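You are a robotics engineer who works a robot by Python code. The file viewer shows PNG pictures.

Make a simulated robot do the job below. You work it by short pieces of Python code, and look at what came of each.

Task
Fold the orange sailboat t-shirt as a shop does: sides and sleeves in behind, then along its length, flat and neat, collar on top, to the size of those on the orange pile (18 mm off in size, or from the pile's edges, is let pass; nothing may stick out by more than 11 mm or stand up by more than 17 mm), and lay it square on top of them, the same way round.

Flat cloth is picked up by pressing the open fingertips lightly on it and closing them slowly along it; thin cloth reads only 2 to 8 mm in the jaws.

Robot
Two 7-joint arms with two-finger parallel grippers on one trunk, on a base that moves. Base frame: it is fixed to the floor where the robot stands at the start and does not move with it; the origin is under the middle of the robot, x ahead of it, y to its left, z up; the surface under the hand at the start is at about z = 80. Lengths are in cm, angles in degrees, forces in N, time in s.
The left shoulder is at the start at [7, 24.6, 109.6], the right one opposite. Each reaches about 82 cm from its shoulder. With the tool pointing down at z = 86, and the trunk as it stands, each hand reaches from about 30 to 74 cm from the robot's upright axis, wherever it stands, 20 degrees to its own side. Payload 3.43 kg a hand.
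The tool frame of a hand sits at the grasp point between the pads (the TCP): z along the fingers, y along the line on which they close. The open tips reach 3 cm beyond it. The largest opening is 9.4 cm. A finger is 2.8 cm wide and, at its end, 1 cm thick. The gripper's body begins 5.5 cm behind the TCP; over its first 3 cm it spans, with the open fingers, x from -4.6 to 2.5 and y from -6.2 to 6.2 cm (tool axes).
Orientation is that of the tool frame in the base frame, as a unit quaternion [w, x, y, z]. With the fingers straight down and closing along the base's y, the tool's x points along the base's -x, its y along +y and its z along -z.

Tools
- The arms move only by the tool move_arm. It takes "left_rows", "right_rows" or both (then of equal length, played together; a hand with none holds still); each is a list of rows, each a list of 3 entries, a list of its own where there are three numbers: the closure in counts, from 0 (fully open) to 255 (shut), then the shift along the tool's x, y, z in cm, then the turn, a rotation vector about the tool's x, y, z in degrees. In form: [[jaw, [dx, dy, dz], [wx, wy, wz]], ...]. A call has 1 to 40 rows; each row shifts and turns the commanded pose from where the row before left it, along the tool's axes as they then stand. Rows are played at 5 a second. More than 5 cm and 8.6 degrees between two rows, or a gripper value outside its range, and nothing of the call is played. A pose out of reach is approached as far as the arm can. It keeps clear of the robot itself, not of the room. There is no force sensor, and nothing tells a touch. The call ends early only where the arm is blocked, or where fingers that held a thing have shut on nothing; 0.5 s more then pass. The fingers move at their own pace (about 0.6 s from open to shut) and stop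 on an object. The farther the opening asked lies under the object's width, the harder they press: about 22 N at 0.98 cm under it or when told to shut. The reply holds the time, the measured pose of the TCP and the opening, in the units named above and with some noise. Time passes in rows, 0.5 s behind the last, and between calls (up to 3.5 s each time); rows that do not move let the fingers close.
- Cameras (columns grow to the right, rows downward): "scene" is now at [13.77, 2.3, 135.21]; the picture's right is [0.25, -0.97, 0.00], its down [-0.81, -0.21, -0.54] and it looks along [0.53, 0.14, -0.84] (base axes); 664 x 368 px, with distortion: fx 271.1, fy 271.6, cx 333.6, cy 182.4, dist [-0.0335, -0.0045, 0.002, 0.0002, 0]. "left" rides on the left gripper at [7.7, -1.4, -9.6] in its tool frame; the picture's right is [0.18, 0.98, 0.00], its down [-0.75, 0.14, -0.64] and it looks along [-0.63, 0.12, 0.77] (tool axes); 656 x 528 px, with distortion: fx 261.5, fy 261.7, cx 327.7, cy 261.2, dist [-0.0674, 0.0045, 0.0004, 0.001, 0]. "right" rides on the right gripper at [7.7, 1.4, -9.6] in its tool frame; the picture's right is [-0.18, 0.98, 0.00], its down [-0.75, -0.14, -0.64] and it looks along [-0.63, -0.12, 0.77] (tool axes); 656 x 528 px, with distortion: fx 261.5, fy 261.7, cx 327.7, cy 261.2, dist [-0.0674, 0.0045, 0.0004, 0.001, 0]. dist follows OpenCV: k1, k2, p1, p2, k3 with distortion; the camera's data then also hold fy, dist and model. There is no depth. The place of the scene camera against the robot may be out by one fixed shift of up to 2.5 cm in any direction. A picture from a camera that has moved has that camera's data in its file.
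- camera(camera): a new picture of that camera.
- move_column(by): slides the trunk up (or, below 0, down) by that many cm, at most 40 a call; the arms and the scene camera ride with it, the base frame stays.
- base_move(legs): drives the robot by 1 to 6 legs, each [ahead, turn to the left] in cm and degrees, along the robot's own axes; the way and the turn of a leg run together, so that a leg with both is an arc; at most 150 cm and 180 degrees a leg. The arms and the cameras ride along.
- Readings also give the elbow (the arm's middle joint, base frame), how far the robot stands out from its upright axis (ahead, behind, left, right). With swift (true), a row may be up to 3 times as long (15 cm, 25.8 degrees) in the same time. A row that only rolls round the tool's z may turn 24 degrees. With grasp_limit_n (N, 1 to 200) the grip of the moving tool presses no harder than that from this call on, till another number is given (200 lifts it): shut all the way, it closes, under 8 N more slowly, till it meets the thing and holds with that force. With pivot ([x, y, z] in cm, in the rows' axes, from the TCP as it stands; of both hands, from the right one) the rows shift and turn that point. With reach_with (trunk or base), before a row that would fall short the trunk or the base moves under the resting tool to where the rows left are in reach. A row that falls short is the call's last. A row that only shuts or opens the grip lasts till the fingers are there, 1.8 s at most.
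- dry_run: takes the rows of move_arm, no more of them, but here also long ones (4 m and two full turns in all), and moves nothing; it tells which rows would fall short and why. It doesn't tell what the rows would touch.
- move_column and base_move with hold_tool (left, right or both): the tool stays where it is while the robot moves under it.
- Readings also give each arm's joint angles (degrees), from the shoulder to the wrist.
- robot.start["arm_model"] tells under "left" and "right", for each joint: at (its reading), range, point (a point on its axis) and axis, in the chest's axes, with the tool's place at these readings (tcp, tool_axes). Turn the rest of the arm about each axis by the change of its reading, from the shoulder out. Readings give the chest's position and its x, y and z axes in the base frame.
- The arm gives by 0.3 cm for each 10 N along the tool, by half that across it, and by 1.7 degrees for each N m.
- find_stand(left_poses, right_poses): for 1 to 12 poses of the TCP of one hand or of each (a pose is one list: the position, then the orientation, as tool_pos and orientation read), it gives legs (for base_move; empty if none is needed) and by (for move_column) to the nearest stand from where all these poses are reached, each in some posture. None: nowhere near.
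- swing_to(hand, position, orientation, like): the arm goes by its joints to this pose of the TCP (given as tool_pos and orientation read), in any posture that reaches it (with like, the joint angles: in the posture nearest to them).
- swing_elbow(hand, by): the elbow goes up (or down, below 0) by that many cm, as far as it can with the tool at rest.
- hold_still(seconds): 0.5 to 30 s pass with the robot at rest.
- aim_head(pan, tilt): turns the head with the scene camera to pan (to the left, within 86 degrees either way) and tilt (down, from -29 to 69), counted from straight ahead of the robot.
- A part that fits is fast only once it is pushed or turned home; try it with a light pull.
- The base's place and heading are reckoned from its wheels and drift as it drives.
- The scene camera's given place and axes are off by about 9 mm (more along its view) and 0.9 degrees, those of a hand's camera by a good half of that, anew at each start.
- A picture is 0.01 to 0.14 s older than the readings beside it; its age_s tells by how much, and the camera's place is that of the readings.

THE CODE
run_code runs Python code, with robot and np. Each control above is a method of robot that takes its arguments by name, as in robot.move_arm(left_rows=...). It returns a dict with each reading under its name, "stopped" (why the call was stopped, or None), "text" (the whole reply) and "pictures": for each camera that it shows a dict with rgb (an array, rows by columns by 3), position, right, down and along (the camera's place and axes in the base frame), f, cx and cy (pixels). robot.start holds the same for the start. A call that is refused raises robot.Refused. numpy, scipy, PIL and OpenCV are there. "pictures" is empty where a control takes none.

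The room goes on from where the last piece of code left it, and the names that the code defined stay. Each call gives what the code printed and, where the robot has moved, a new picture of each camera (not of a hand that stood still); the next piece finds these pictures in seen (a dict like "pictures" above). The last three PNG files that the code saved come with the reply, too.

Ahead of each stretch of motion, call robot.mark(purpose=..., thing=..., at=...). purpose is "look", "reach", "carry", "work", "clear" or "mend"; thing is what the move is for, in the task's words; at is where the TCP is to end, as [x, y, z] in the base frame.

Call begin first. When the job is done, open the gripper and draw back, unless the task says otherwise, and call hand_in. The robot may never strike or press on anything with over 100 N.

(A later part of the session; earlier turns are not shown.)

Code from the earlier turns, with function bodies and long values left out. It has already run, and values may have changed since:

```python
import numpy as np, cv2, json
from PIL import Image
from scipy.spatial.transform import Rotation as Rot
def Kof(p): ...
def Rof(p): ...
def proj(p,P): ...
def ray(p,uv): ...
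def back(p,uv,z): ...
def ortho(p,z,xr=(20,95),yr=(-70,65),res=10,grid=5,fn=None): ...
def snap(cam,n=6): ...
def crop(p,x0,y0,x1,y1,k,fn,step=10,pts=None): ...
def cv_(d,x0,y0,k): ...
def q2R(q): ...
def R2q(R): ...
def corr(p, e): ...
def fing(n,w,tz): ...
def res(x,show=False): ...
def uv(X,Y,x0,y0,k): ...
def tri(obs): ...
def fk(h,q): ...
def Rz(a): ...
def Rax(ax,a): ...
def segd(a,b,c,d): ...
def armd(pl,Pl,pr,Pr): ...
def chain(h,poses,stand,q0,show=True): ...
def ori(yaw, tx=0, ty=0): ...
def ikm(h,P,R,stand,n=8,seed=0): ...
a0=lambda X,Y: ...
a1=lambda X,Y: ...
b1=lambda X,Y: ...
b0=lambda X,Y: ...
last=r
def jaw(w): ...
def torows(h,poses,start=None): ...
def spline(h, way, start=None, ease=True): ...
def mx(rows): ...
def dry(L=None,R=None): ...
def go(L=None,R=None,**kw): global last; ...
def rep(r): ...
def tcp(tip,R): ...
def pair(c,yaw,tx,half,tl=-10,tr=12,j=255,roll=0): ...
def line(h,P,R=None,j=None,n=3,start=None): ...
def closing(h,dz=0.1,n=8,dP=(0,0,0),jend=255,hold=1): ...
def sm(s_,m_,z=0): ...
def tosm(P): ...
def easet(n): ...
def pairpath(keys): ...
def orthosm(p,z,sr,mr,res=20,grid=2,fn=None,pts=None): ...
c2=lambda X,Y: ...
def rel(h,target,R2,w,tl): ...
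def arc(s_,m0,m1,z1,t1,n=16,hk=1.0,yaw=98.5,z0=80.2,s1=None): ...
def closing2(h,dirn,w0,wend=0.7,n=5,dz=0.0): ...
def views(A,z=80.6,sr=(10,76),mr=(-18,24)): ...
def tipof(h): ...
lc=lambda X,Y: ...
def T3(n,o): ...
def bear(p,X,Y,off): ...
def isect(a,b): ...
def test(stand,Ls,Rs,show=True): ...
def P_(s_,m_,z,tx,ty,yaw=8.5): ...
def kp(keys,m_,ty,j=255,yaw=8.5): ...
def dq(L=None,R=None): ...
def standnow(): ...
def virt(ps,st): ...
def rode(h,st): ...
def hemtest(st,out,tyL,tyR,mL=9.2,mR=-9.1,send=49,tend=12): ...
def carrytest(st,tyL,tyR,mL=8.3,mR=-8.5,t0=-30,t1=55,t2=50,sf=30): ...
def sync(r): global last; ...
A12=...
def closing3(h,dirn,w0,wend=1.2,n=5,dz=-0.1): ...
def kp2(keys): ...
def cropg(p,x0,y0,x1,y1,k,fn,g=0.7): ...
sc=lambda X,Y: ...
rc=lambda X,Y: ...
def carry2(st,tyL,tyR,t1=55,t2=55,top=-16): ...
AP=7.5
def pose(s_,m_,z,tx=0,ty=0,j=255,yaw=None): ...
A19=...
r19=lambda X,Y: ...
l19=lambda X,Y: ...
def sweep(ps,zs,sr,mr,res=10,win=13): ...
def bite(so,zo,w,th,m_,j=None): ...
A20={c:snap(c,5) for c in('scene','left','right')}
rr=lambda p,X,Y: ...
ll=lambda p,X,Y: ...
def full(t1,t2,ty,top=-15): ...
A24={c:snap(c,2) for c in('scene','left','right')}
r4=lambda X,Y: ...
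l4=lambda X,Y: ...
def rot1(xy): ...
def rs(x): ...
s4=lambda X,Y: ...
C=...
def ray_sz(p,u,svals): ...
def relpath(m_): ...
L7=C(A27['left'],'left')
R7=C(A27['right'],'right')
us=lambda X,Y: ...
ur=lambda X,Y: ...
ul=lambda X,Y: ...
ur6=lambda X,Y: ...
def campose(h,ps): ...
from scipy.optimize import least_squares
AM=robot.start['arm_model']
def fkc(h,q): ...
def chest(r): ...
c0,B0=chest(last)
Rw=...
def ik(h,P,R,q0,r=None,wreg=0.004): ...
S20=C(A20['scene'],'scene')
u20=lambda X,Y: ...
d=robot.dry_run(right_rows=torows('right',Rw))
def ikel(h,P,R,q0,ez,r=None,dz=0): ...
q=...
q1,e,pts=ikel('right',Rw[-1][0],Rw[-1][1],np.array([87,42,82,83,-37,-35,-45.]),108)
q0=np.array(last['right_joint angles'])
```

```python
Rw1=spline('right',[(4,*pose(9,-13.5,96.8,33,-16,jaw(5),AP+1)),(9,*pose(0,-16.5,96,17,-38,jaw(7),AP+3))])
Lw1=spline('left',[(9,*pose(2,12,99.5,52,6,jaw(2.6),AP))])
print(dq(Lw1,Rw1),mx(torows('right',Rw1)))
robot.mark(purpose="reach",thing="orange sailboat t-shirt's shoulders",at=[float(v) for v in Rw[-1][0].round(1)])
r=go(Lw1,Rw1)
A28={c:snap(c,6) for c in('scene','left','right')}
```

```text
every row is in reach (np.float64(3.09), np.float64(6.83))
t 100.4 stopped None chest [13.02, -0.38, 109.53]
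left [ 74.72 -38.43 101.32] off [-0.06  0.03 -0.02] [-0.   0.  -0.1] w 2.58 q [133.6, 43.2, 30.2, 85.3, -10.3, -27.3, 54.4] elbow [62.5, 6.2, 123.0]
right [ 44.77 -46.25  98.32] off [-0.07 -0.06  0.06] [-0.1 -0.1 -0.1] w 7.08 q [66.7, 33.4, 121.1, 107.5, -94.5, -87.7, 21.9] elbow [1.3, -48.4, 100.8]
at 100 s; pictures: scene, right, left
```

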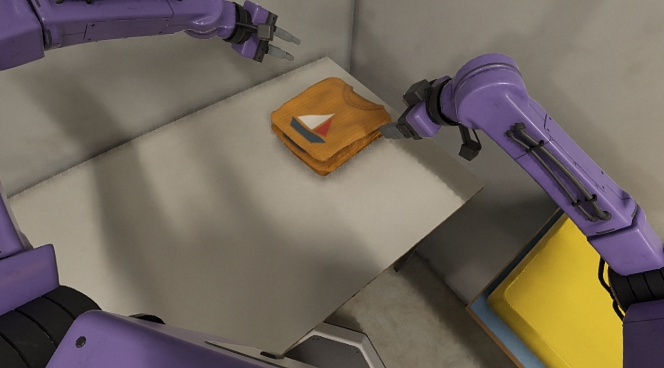

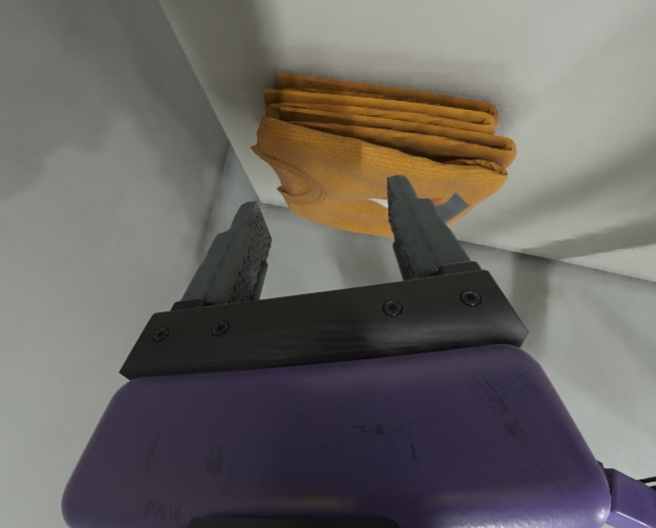

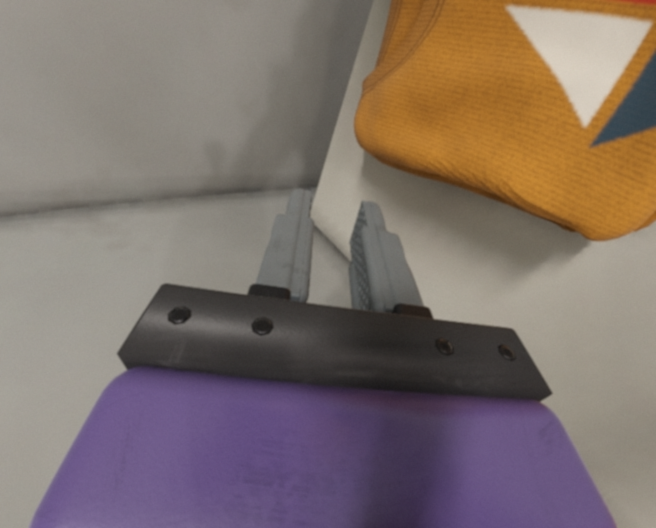

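```python
S8=C(A28['scene'],'scene');L8=C(A28['left'],'left');R8=C(A28['right'],'right')
for q in(S8,L8,R8): print(tosm(q['position']),q['position'][2])
cropg(A28['right'],235,60,530,250,6,'/tmp/r.png',0.7)
cropg(A28['left'],340,0,656,255,5,'/tmp/l.png',0.7)
cropg(A28['scene'],260,65,405,185,10,'/tmp/s.png',0.7)
```

```text
[ 38.11519018 -35.22740074] 133.88022265760432
[11.60486362  6.16548165] 108.87612669436008
[  2.4444803  -30.48124402] 101.07874382583296
at 100 s; pictures: r.png, l.png, s.png
```

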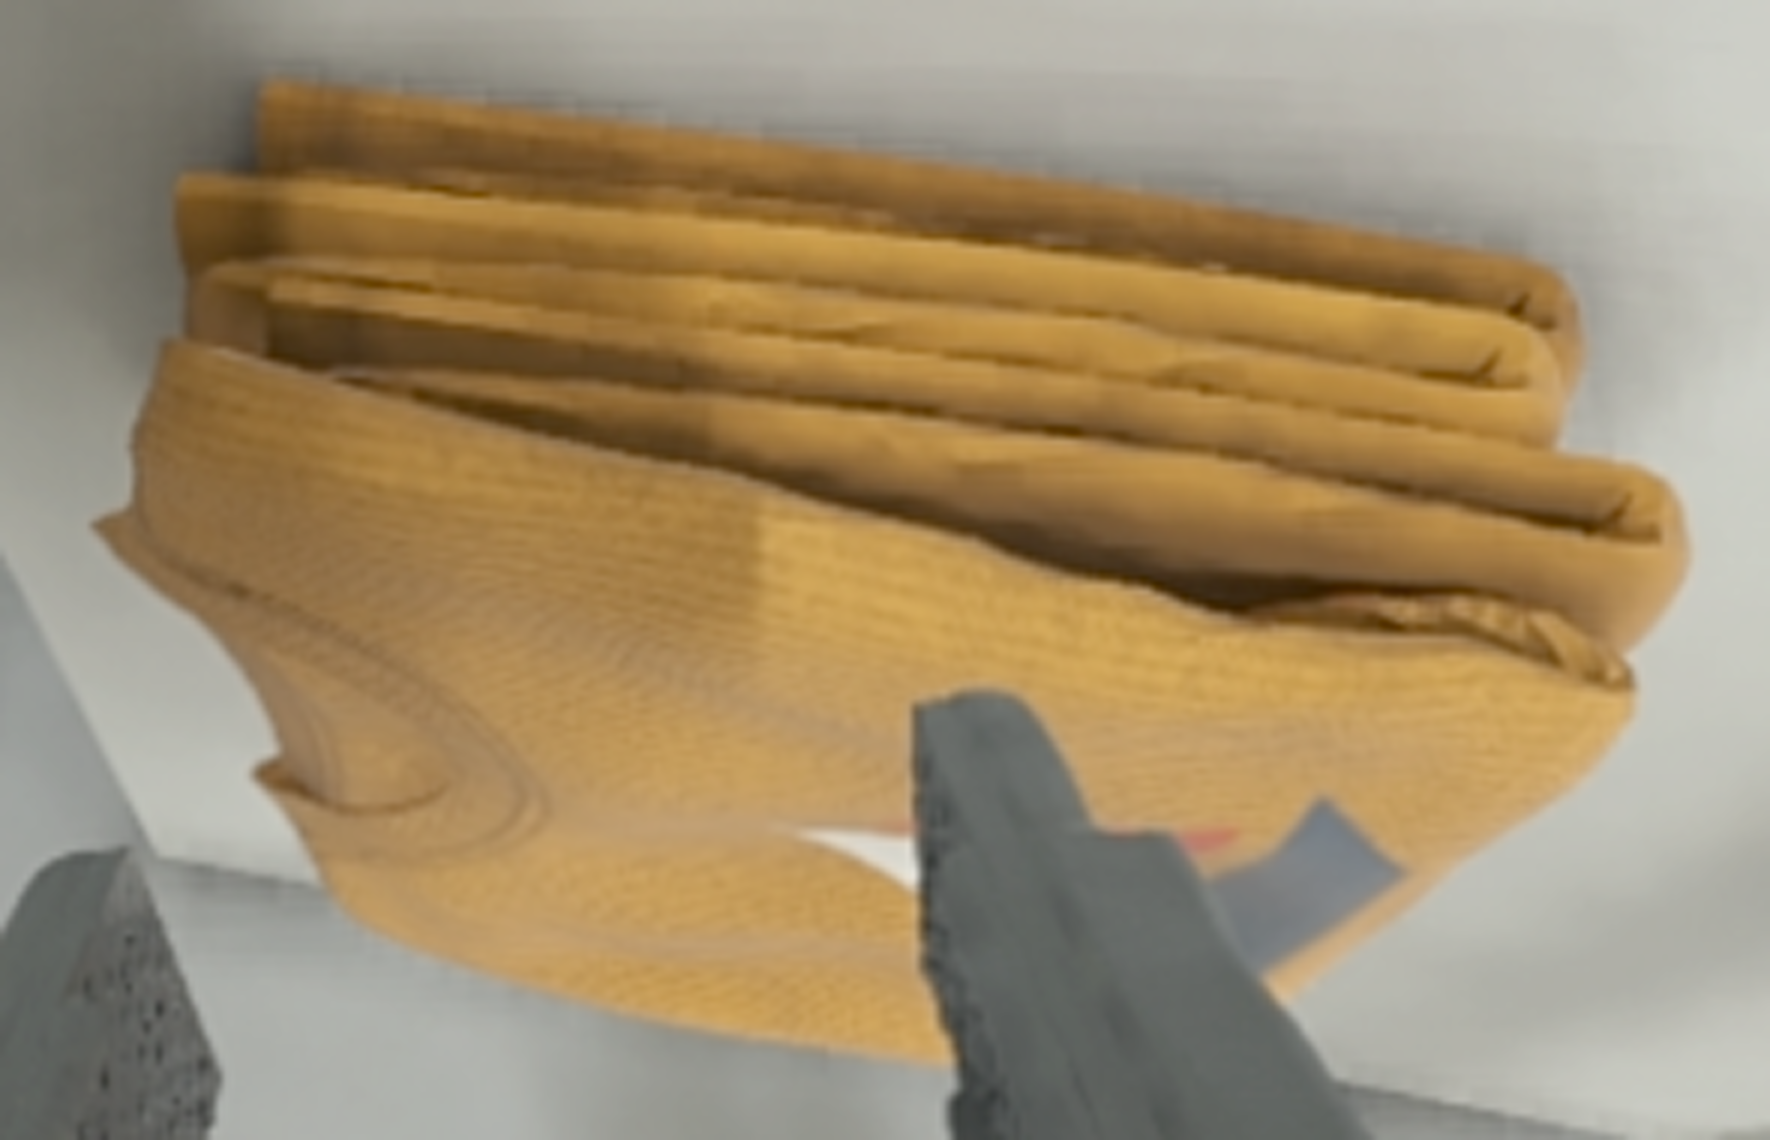

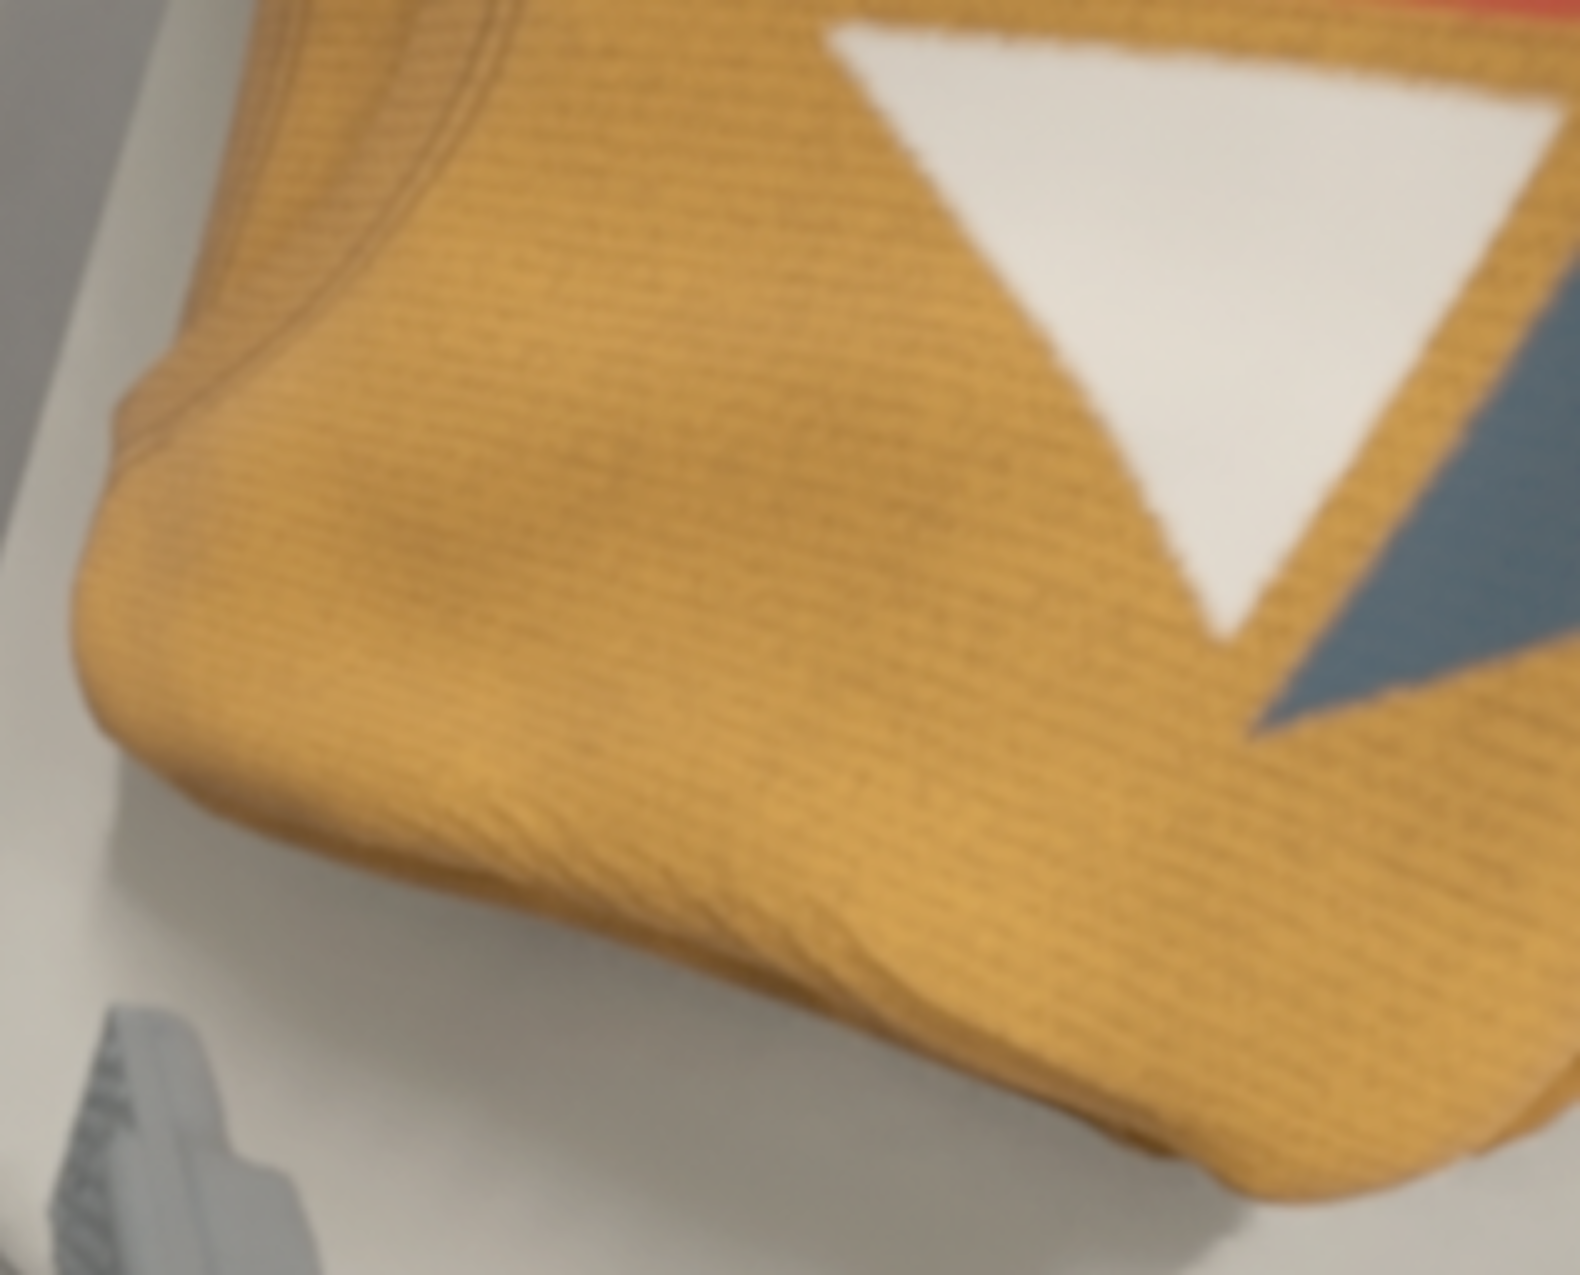

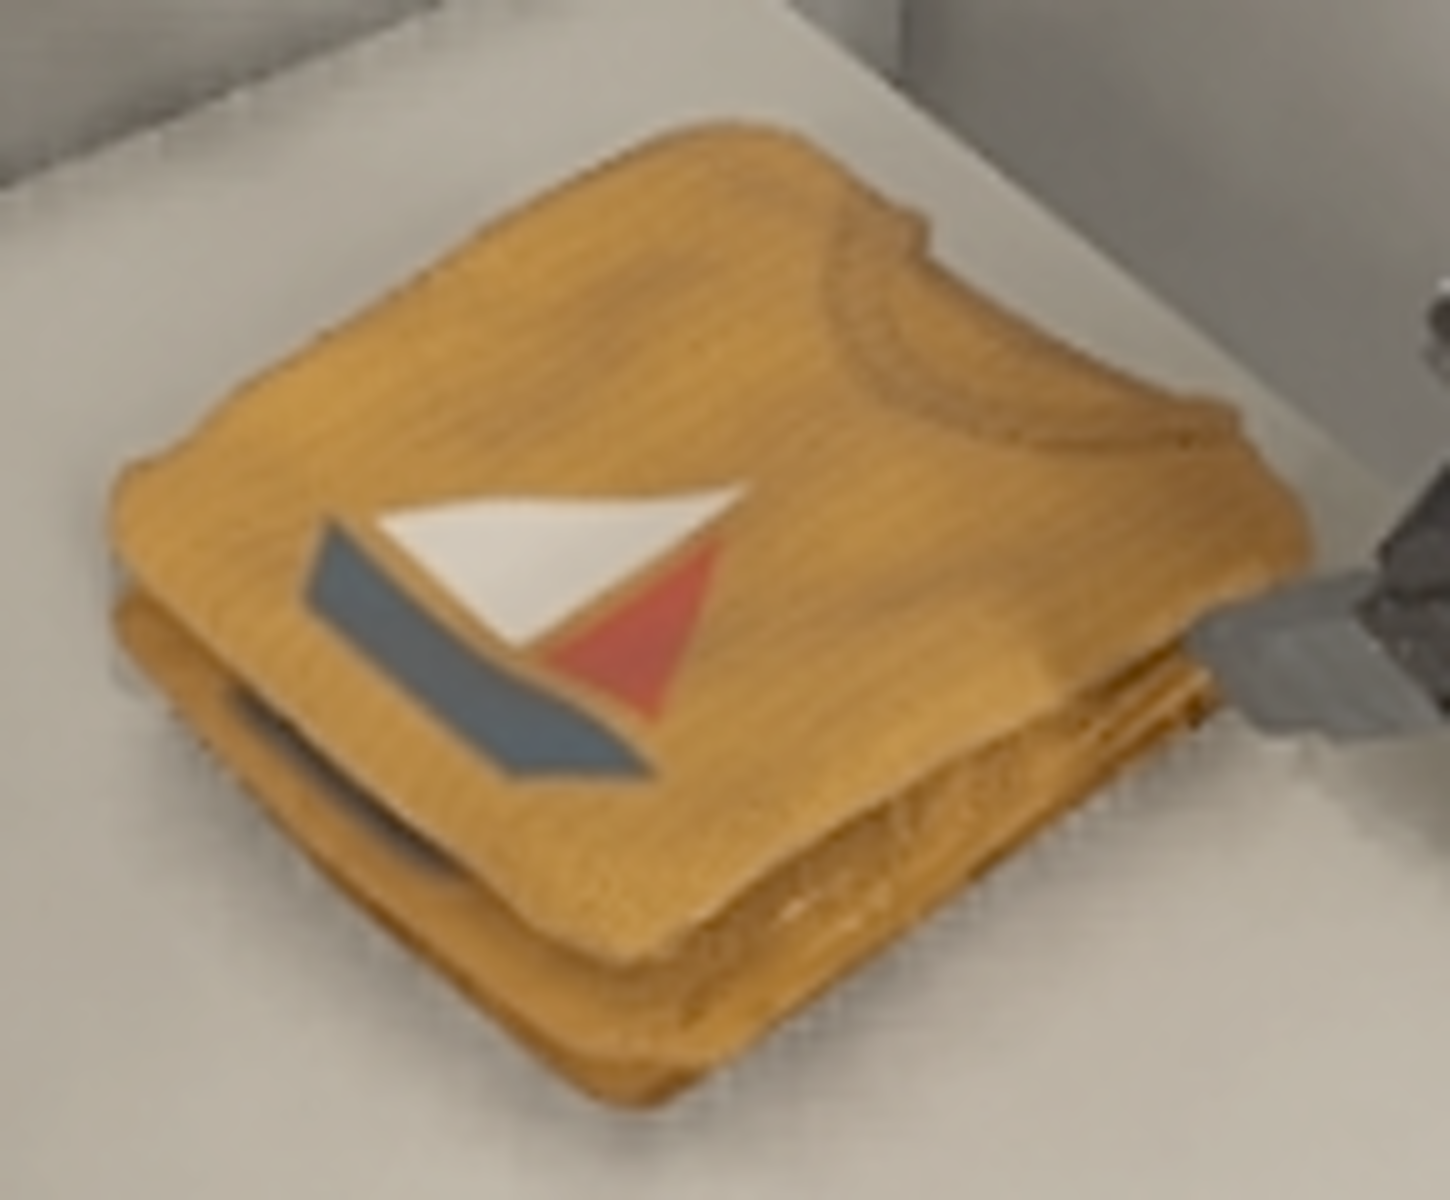

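```python
us=lambda X,Y:uv(X,Y,260,65,10); ur=lambda X,Y:uv(X,Y,235,60,6); ul=lambda X,Y:uv(X,Y,340,0,5)
ur7=lambda X,Y:uv(X,Y,220,90,6); ul7=lambda X,Y:uv(X,Y,215,0,5.5)
T3('sail tip',[(S8,us(755,482)),(L8,ul(820,28)),(R8,ur(775,830)),(R7,ur7(468,677)),(L7,ul7(435,50))])
T3('sail mast foot',[(S8,us(518,655)),(L8,ul(1570,105)),(L7,ul7(832,130))])
T3('sail far corner',[(S8,us(370,520)),(L8,ul(1227,652)),(L7,ul7(703,588))])
T3('hull far top',[(S8,us(330,512)),(L8,ul(1247,743)),(L7,ul7(722,660))])
T3('hull far bottom',[(S8,us(300,600)),(L7,ul7(893,542))])
T3('hull near top',[(S8,us(665,777)),(R8,ur(1325,795)),(R7,ur7(698,485))])
T3('hull near bottom',[(S8,us(508,780)),(R8,ur(1408,873))])
T3('red near',[(S8,us(655,728)),(R8,ur(1243,830)),(R7,ur7(657,548))])
T3('red tip',[(S8,us(725,535)),(R7,ur7(505,665))])
T3('near collar tip',[(S8,us(1240,405)),(R8,ur(92,525))])
T3('far collar tip',[(S8,us(928,215)),(R8,ur(250,772)),(L8,ul(115,410))])
T3('near shoulder',[(S8,us(1305,575)),(R8,ur(165,343)),(R7,ur7(130,98))])
T3('near shoulder',[(R8,ur(165,343)),(R7,ur7(130,98))])
T3('near fold corner',[(S8,us(630,962)),(R8,ur(1635,700)),(R7,ur7(935,305))])
T3('far fold corner',[(S8,us(112,490)),(L8,ul(1320,1200)),(L7,ul7(820,1020))])
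T3('pile bottom shoulder',[(R8,ur(265,82)),(R7,ur7(360,98))])
T3('pile 2 shoulder',[(R8,ur(178,177)),(R7,ur7(265,118))])
T3('pile top fold corner',[(R8,ur(1680,520)),(R7,ur7(1060,200)),(S8,us(640,1065))])
a=orthosm(L8,87.5,(-14,18),(-14,14),28,2); b=orthosm(S8,87.5,(-14,18),(-14,14),28,2)
Image.fromarray(np.hstack([a,b])).save('/tmp/o.png')
```

```text
sail tip [ 1.48 -1.1 ] z 87.96 err 2.1
sail mast foot [ 9.06 -0.89] z 87.36 err 1.6
sail far corner [8.76 4.67] z 87.65 err 1.1
hull far top [9.4  5.49] z 87.71 err 1.2
hull far bottom [12.04  3.35] z 88.1 err 0.1
hull near top [10.19 -6.84] z 88.73 err 0.5
hull near bottom [12.56 -4.35] z 88.6 err 1.0
red near [ 9.34 -5.77] z 88.94 err 1.1
red tip [ 3.74 -2.29] z 88.49 err 1.0
near collar tip [-10.91  -6.86] z 86.33 err 0.7
far collar tip [-11.55   4.51] z 85.66 err 0.4
near shoulder [ -7.62 -11.75] z 86.24 err 2.8
near shoulder [ -7.83 -11.74] z 86.3 err 1.1
near fold corner [13.77 -9.27] z 87.68 err 2.2
far fold corner [12.71  9.74] z 87.71 err 0.8
pile bottom shoulder [ -8.22 -10.22] z 80.22 err 0.7
pile 2 shoulder [ -9.16 -10.36] z 82.31 err 0.7
pile top fold corner [14.07 -9.87] z 85.06 err 2.5
at 100 s; pictures: o.png
```

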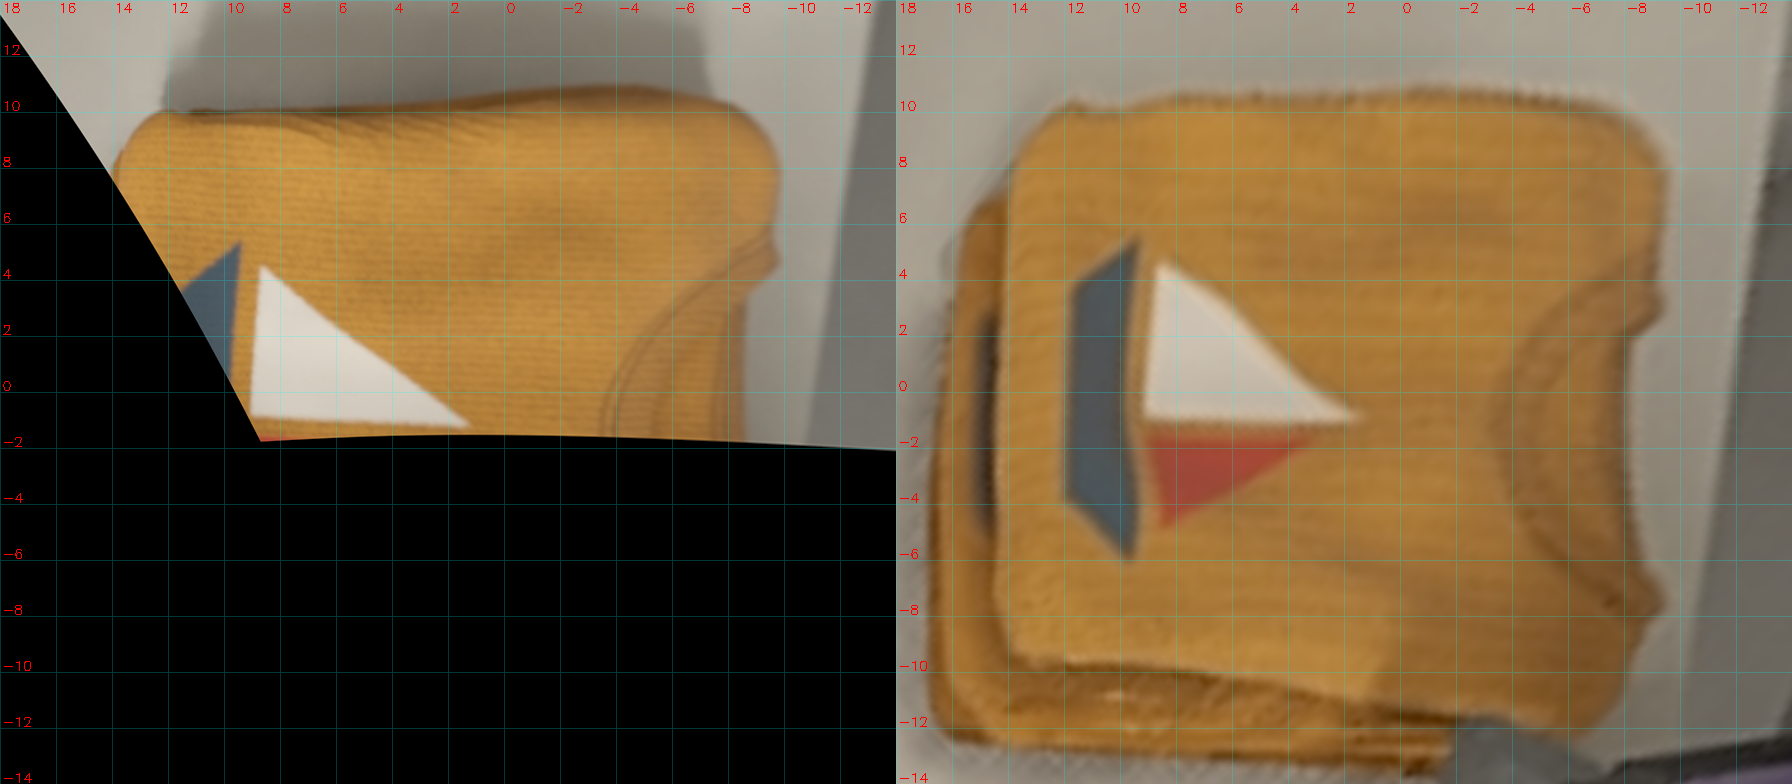

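```python
def g8(p,g=0.75): return np.clip(255*(p['rgb']/255.)**g,0,255).astype(np.uint8)
def sheet(items,fn,cols=3,w=640):
    ims=[]
    for i,c in items:
        A=globals()['A%d'%i]
        if c not in A: continue
        im=g8(A[c]); im=cv2.resize(im,(w,int(im.shape[0]*w/im.shape[1])),interpolation=cv2.INTER_CUBIC); cv2.putText(im,f'A{i} {c}',(5,20),0,0.7,(255,0,0),2); ims.append(im)
    H=max(i.shape[0] for i in ims); ims=[np.pad(i,((0,H-i.shape[0]),(0,0),(0,0))) for i in ims]
    while len(ims)%cols: ims.append(np.zeros_like(ims[0]))
    Image.fromarray(np.vstack([np.hstack(ims[k:k+cols]) for k in range(0,len(ims),cols)])).save(fn)
sheet([(i,'scene') for i in (3,4,5,6,9,10,11,12,15,16,17,18)],'/tmp/sh1.png')
sheet([(i,'scene') for i in (19,20,23,24)]+[(23,'left'),(23,'right'),(24,'left'),(24,'right'),(22,'left')],'/tmp/sh2.png')
for i in (7,8,13,14,21,22): print(i,list(globals()['A%d'%i].keys()))
```

```text
7 ['left', 'right']
8 ['left', 'right']
13 ['left', 'right']
14 ['left', 'right']
21 ['left', 'right']
22 ['left', 'right']
at 100 s; pictures: sh1.png, sh2.png
```

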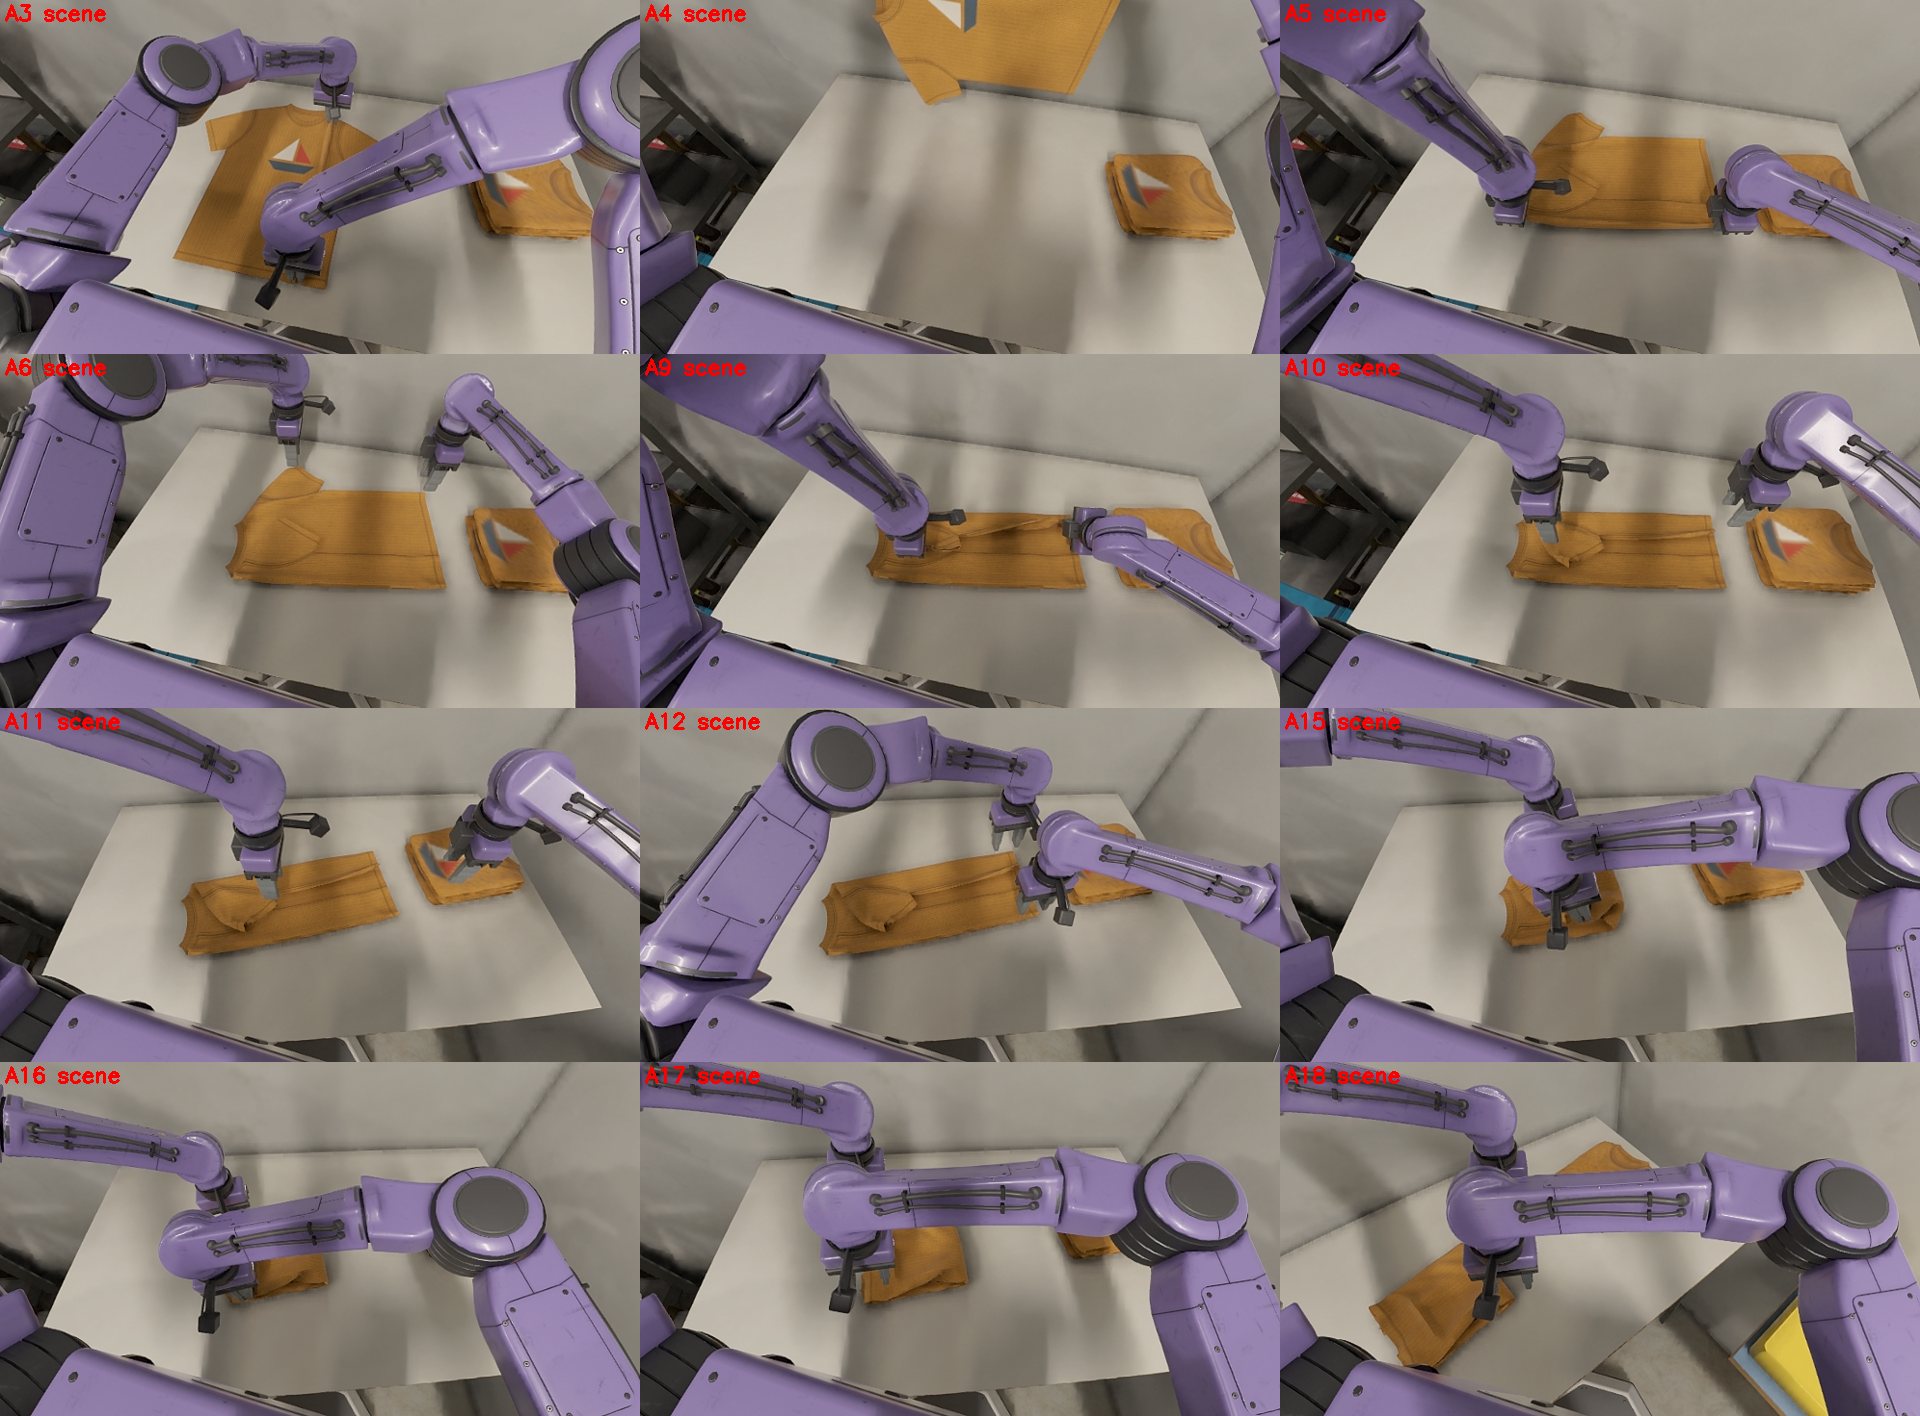

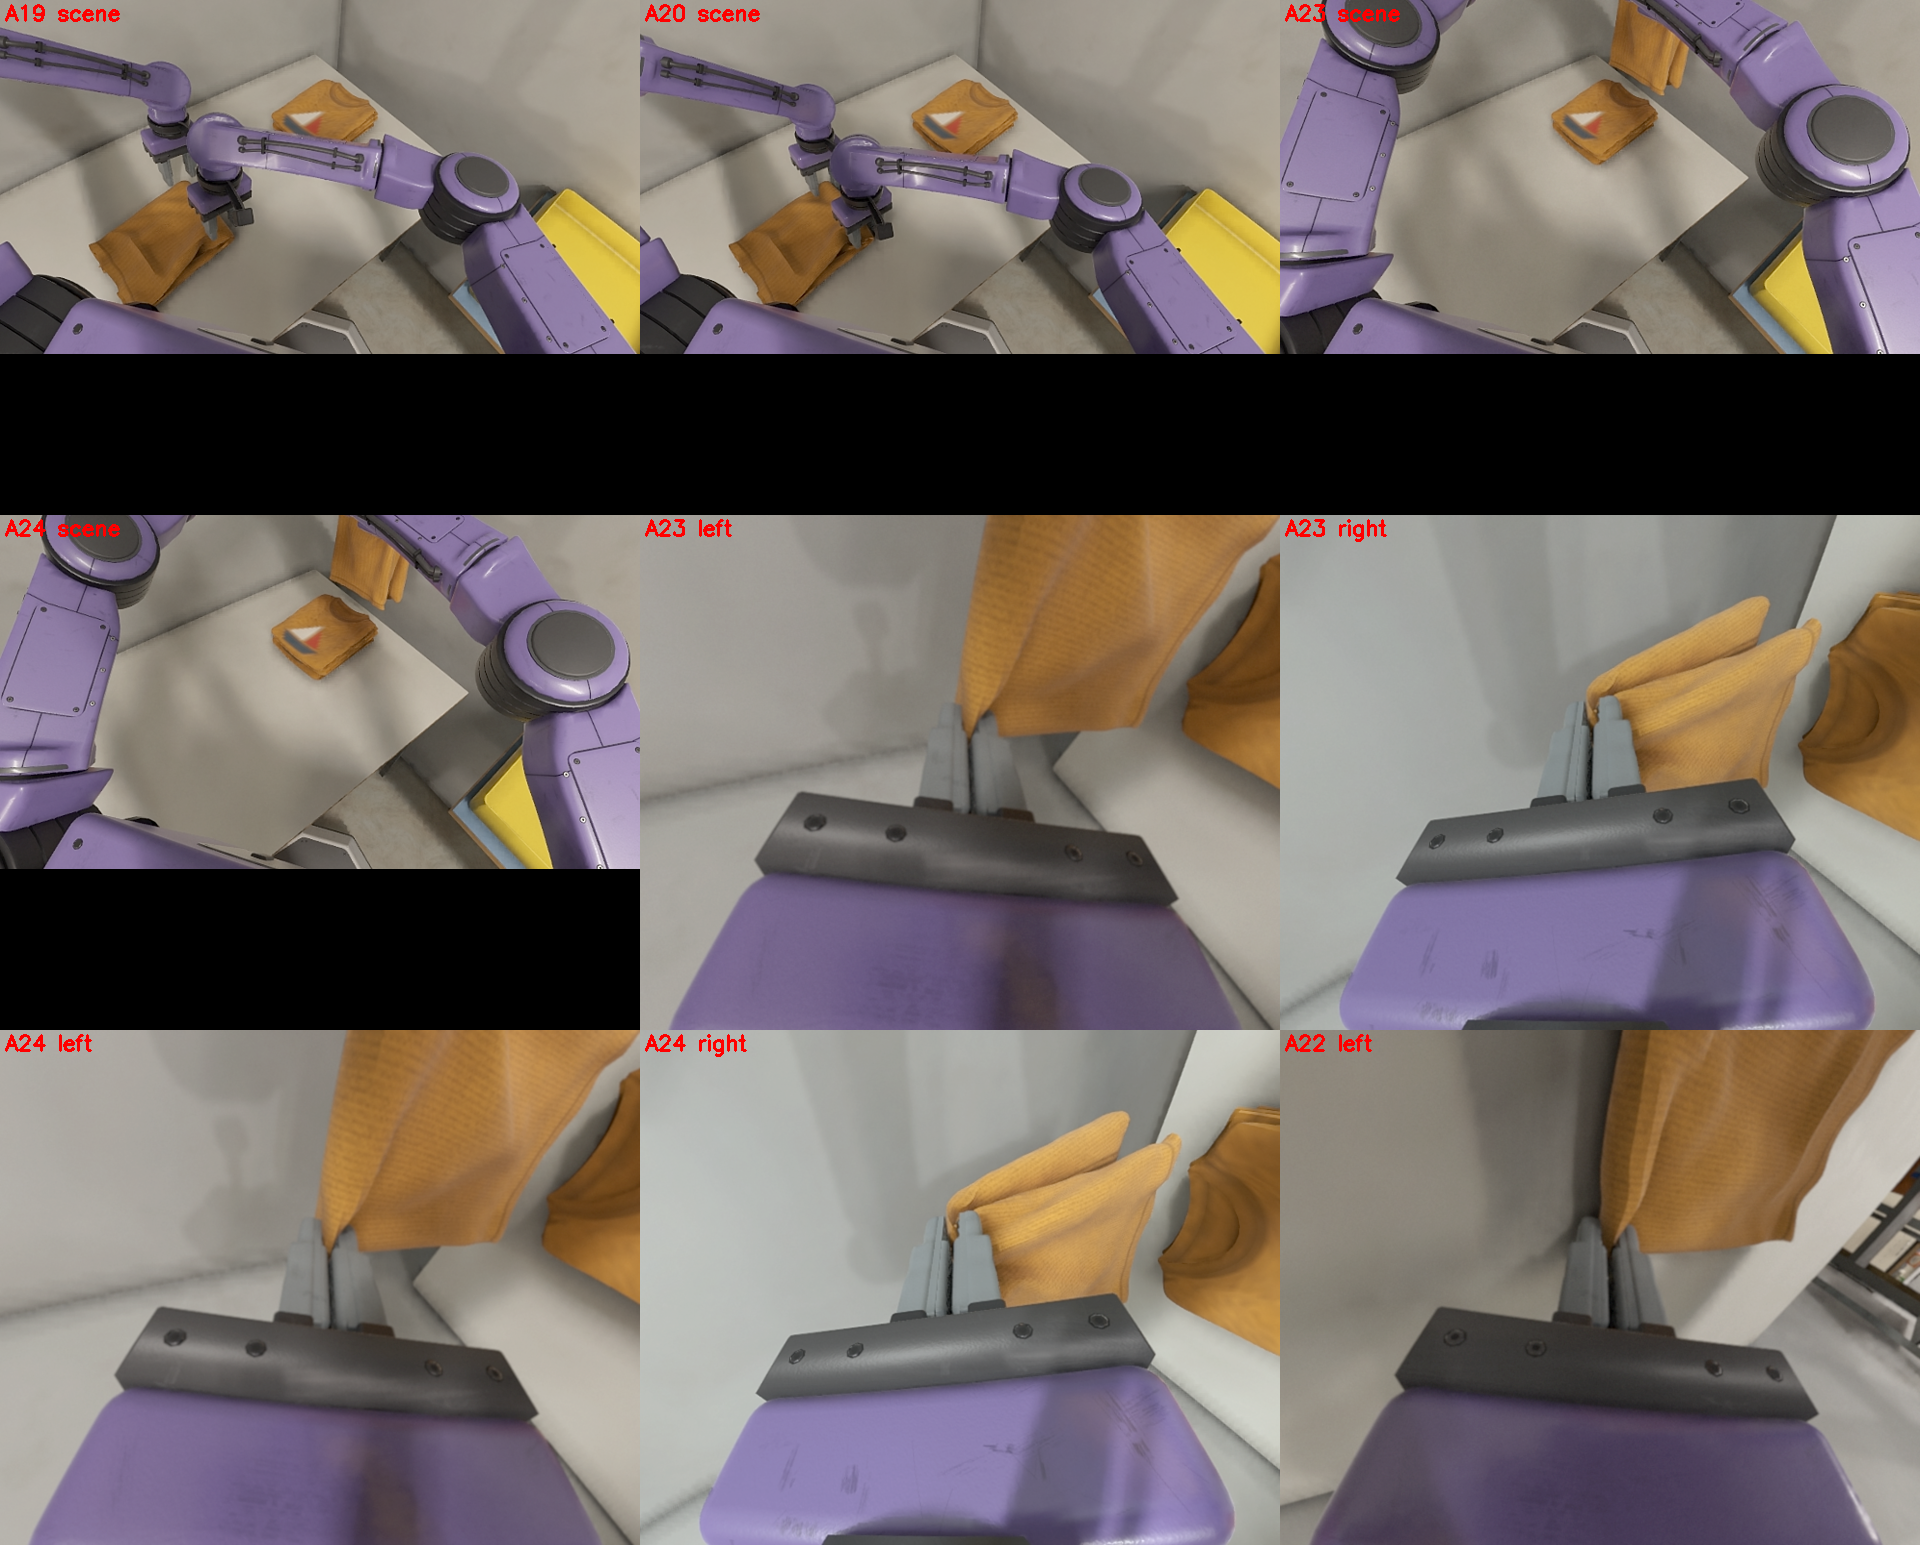

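```python
cropg(A12['scene'],175,130,425,275,7,'/tmp/a.png',0.7)
cropg(A19['scene'],80,170,260,330,8,'/tmp/b.png',0.6)
cropg(A24['scene'],330,0,440,110,10,'/tmp/c.png',0.7)
```

```text
at 100 s; pictures: a.png, b.png, c.png
```

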